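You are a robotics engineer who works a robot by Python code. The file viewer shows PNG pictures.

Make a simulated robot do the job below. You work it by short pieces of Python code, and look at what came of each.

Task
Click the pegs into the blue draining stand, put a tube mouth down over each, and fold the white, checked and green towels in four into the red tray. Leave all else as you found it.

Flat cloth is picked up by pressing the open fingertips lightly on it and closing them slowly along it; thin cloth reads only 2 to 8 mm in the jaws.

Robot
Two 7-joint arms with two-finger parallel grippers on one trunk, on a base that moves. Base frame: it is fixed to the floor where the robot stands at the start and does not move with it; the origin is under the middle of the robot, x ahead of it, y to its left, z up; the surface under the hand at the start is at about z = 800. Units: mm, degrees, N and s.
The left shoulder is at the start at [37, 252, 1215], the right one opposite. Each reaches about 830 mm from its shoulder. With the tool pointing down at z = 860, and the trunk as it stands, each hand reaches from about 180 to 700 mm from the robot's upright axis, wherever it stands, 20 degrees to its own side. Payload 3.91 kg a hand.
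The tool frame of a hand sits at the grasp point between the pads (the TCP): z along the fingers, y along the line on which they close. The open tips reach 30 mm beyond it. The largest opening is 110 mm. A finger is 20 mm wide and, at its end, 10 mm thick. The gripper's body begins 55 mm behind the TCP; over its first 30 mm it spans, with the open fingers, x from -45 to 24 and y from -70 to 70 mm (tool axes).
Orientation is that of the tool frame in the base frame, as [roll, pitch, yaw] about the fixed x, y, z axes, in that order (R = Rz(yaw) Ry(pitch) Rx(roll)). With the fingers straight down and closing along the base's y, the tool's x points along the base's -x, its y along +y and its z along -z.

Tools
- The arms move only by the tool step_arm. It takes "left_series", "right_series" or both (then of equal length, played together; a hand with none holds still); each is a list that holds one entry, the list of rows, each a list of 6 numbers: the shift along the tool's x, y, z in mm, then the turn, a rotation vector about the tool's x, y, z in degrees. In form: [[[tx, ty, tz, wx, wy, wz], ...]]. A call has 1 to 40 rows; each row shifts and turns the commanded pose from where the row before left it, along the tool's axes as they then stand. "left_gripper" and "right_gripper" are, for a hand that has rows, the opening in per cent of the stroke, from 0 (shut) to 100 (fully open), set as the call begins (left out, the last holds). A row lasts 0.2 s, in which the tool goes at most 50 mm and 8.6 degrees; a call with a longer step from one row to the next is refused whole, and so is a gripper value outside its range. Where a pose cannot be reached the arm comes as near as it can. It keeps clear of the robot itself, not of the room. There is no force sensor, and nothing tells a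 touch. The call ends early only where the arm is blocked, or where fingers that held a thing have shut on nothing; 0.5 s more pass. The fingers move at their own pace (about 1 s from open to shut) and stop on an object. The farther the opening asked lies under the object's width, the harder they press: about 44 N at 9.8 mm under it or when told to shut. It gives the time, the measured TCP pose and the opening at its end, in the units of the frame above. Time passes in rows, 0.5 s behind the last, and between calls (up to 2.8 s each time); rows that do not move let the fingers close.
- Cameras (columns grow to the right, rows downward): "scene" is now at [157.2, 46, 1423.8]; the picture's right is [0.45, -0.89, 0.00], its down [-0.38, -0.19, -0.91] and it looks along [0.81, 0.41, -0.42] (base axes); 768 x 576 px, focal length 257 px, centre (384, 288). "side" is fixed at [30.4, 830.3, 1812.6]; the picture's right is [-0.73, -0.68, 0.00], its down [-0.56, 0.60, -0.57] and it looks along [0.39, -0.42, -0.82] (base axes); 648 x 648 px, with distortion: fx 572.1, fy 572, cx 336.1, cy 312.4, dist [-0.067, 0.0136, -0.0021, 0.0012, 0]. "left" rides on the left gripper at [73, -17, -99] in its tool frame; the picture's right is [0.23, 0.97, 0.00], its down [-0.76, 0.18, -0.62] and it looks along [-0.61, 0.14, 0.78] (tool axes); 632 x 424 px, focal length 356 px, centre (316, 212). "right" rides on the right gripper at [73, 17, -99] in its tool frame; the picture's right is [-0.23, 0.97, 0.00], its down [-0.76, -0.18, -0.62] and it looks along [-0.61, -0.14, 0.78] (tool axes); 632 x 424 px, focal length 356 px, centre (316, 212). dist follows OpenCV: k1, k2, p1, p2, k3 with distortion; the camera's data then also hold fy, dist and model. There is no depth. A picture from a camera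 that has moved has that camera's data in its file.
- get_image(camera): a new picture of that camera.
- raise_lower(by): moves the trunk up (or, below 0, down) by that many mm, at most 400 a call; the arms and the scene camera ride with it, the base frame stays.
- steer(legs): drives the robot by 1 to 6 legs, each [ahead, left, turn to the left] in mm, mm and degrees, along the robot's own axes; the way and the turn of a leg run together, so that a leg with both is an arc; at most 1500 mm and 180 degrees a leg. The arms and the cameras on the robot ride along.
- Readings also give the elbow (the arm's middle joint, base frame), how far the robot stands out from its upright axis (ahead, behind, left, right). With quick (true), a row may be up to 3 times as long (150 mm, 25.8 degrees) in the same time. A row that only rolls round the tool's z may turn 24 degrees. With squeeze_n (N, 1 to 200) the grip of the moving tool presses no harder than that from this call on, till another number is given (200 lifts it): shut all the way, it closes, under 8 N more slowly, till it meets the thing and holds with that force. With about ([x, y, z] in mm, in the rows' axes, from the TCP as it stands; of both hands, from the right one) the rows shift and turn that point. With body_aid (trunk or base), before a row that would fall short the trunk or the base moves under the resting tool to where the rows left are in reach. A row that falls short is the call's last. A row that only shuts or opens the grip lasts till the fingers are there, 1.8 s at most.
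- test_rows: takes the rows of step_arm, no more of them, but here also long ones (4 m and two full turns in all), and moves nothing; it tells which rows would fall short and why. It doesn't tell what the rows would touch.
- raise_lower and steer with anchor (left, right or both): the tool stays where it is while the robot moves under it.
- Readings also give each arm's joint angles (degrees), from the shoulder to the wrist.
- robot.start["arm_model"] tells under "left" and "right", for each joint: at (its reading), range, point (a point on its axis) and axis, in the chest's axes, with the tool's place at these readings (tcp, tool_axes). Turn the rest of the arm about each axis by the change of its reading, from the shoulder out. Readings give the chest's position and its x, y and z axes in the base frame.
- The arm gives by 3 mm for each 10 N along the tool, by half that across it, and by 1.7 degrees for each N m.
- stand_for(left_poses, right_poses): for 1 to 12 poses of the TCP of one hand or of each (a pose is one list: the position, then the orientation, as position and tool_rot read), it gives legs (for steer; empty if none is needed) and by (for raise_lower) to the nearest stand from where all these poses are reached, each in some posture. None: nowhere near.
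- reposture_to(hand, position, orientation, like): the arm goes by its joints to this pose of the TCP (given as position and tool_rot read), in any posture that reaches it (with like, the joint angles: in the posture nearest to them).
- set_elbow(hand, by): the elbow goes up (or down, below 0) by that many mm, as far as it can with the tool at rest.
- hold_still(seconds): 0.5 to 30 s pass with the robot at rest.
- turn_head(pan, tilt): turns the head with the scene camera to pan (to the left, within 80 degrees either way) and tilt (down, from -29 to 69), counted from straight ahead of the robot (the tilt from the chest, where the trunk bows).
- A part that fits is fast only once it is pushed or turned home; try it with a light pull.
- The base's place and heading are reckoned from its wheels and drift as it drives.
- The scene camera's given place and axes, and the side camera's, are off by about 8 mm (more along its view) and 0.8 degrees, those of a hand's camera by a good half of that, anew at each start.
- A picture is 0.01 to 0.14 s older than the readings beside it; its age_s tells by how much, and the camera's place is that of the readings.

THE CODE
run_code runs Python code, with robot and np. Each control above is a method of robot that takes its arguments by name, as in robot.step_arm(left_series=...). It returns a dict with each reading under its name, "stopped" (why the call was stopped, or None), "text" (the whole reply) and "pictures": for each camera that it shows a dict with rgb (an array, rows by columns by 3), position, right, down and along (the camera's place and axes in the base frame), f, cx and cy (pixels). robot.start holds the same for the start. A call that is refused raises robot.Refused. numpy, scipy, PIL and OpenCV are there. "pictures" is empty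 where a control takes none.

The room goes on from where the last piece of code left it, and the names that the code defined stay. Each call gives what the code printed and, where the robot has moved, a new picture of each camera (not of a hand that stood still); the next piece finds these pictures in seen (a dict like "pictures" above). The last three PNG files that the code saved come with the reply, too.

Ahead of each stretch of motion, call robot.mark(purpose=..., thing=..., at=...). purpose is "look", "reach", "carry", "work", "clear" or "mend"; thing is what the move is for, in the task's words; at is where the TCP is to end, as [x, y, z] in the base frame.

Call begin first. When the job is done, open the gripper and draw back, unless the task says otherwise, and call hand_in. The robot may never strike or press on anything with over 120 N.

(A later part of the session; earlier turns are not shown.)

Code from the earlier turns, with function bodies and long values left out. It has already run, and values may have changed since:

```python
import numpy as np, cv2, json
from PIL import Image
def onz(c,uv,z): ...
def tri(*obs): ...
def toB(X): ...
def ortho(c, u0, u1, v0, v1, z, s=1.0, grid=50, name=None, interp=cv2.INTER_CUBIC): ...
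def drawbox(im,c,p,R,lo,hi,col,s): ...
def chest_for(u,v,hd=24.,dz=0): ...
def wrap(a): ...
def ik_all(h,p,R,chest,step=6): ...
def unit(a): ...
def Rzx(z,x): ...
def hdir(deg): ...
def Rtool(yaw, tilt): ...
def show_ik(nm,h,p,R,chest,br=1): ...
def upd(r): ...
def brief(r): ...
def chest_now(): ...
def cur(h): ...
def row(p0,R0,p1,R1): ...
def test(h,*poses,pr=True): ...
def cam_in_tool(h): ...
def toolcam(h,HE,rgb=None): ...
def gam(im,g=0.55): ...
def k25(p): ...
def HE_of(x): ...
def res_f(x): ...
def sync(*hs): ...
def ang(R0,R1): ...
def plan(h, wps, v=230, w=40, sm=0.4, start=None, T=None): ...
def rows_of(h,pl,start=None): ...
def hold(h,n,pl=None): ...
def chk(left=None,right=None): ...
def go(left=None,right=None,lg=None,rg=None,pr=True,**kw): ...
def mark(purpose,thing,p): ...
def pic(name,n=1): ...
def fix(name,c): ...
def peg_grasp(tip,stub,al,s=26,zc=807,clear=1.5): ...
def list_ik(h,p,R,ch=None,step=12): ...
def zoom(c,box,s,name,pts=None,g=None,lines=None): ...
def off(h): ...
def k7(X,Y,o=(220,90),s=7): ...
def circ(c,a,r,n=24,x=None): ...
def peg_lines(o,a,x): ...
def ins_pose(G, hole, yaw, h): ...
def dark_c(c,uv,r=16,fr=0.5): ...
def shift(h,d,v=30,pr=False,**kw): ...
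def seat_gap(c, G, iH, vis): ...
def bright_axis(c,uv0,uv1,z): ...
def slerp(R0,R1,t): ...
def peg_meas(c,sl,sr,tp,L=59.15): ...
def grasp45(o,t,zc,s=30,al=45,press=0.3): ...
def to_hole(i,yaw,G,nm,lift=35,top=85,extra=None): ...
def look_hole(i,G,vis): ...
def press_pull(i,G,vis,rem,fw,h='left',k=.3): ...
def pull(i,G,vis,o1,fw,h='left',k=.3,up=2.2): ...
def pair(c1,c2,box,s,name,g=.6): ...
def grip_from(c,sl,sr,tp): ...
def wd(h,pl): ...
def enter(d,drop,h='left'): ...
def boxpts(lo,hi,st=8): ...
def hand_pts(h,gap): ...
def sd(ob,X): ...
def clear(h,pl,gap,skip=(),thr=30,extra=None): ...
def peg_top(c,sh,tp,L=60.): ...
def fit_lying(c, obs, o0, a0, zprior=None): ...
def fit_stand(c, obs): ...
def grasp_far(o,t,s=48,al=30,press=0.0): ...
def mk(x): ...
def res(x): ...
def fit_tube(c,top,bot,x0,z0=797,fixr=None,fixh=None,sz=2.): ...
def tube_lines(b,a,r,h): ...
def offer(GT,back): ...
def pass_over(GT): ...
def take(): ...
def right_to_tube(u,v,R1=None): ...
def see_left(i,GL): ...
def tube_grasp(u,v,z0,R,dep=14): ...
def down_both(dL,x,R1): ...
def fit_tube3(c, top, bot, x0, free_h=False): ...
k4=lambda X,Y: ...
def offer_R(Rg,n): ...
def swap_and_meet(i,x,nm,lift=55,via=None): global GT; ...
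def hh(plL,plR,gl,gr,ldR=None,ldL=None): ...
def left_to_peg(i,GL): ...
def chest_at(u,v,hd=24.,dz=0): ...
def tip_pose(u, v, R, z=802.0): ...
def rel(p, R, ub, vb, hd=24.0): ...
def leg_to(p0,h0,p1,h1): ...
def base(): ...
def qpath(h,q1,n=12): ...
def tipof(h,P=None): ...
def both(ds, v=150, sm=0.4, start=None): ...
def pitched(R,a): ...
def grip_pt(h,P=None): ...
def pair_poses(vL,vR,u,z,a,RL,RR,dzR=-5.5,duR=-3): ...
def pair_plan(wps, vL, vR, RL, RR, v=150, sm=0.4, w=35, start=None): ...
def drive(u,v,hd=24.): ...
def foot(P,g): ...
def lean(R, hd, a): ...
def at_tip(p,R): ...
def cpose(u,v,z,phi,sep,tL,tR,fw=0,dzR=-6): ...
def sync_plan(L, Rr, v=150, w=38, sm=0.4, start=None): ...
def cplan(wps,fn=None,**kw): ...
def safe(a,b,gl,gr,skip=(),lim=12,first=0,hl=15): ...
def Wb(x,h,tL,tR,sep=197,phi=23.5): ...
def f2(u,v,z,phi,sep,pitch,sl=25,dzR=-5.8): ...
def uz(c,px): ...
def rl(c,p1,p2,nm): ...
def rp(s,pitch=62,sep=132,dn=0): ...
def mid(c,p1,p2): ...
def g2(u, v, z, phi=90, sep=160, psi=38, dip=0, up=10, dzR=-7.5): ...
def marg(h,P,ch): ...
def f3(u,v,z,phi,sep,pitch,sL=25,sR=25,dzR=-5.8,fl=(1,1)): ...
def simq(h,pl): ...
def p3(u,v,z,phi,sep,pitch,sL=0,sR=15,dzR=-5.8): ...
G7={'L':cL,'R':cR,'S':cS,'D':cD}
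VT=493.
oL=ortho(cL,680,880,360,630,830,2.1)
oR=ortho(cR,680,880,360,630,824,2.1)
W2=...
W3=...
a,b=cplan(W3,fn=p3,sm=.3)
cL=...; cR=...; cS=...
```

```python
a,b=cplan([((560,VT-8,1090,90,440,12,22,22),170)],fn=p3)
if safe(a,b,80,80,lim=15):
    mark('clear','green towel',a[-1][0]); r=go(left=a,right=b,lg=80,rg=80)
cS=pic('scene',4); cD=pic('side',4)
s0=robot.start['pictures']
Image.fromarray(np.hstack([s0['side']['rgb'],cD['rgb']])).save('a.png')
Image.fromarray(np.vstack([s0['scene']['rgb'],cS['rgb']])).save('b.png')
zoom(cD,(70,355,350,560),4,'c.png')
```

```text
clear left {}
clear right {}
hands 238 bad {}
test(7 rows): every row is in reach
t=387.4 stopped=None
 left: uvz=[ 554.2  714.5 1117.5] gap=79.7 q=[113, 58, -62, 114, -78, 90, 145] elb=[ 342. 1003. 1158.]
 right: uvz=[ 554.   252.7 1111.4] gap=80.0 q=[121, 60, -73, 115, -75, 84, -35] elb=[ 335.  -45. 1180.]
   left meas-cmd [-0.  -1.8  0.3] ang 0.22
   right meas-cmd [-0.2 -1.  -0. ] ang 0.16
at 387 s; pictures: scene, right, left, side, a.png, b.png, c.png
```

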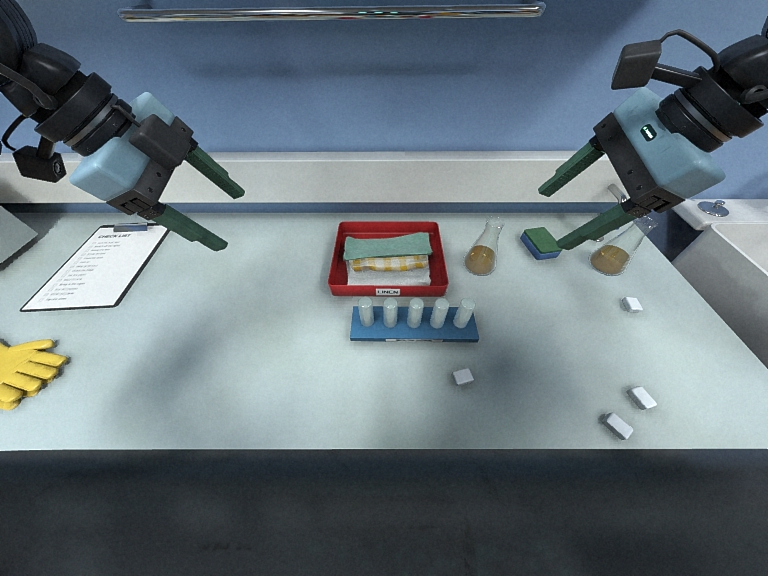

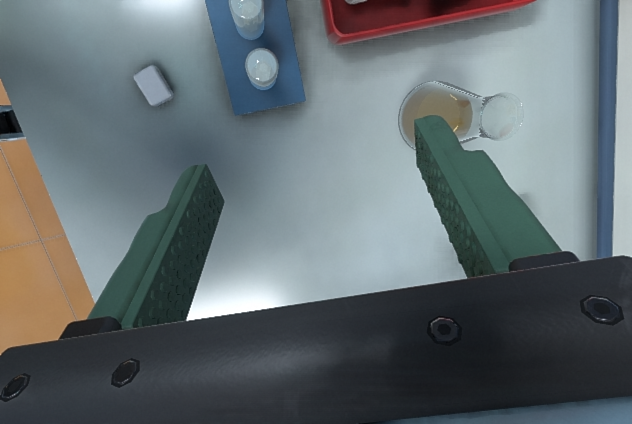

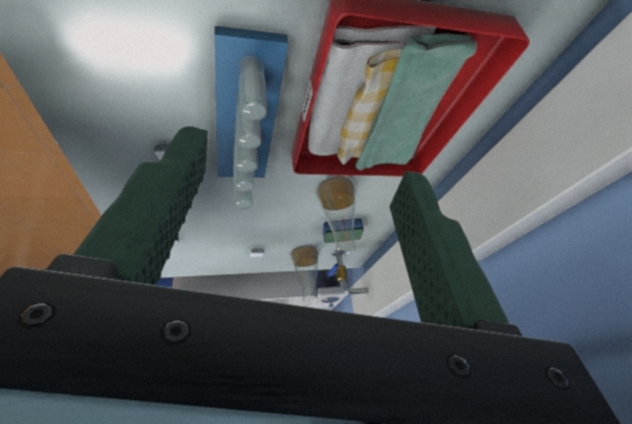

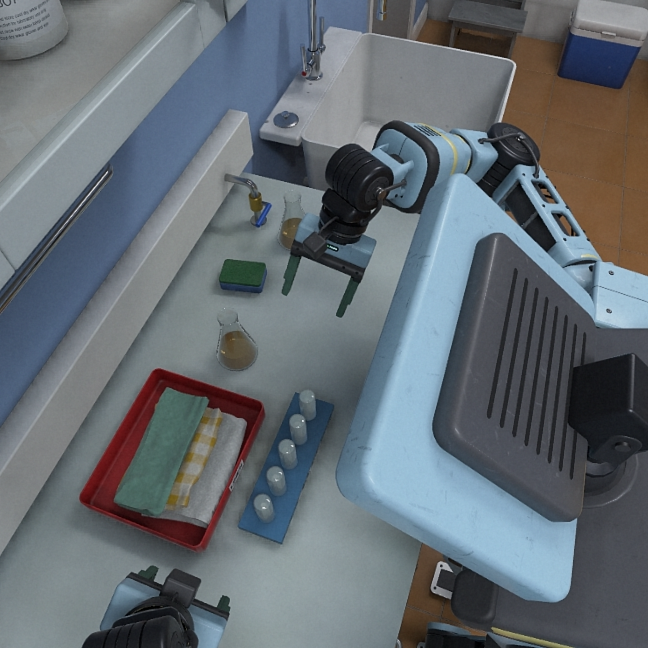

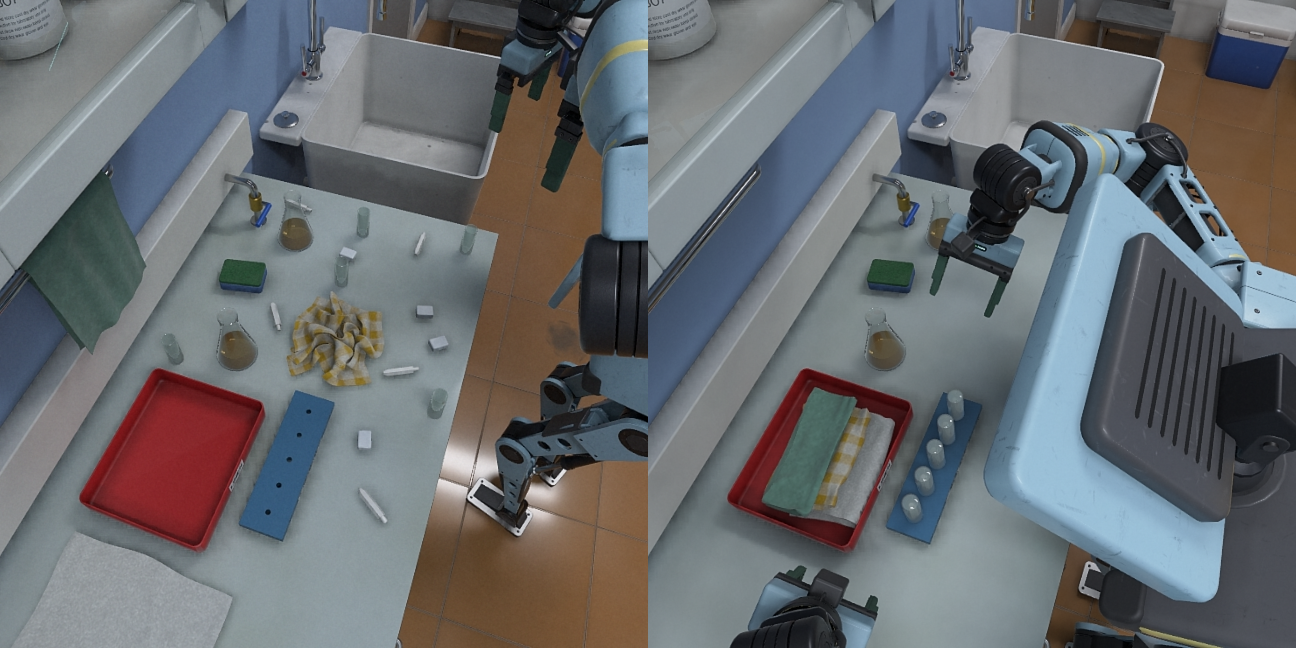

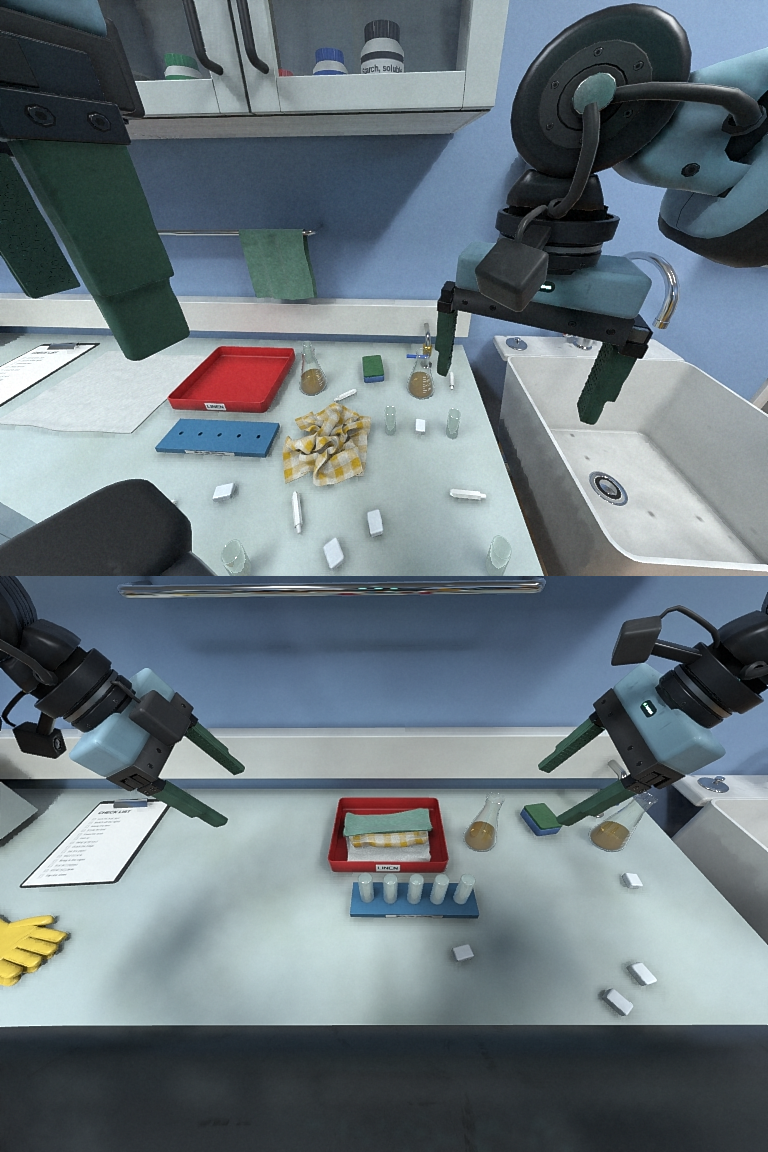

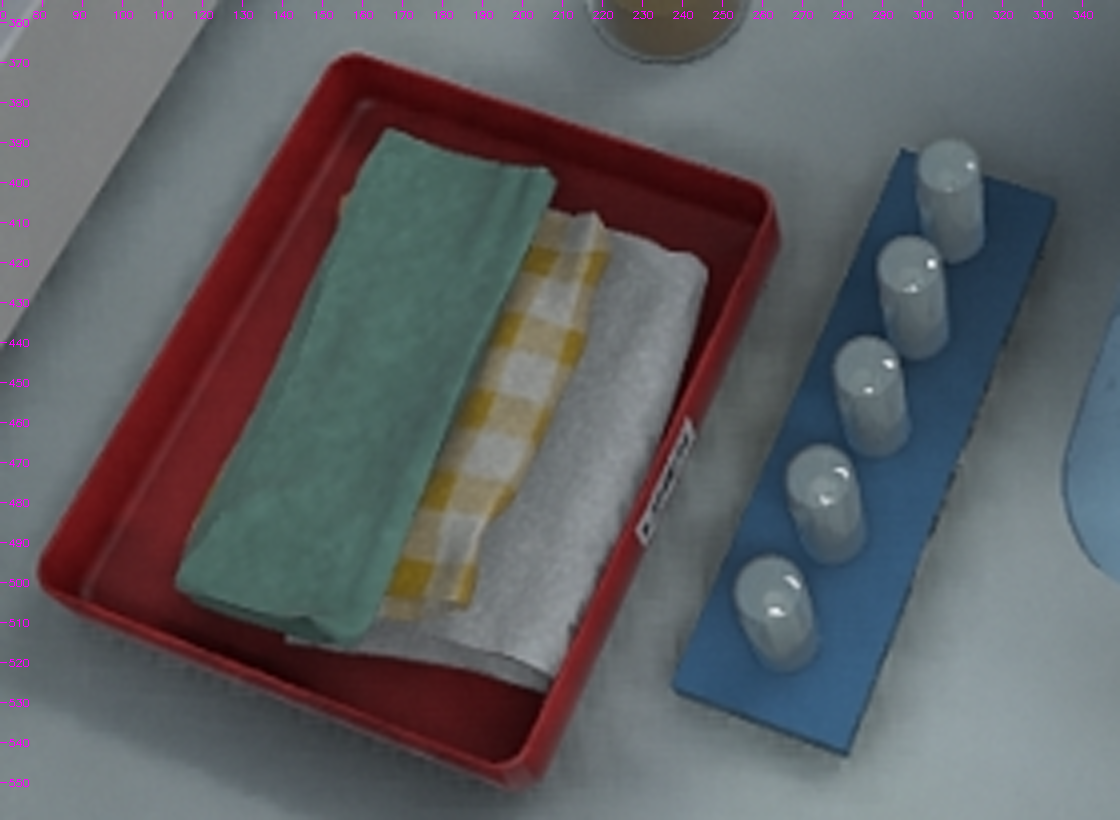

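Request:
hand_in()

```text
Handed in.
```

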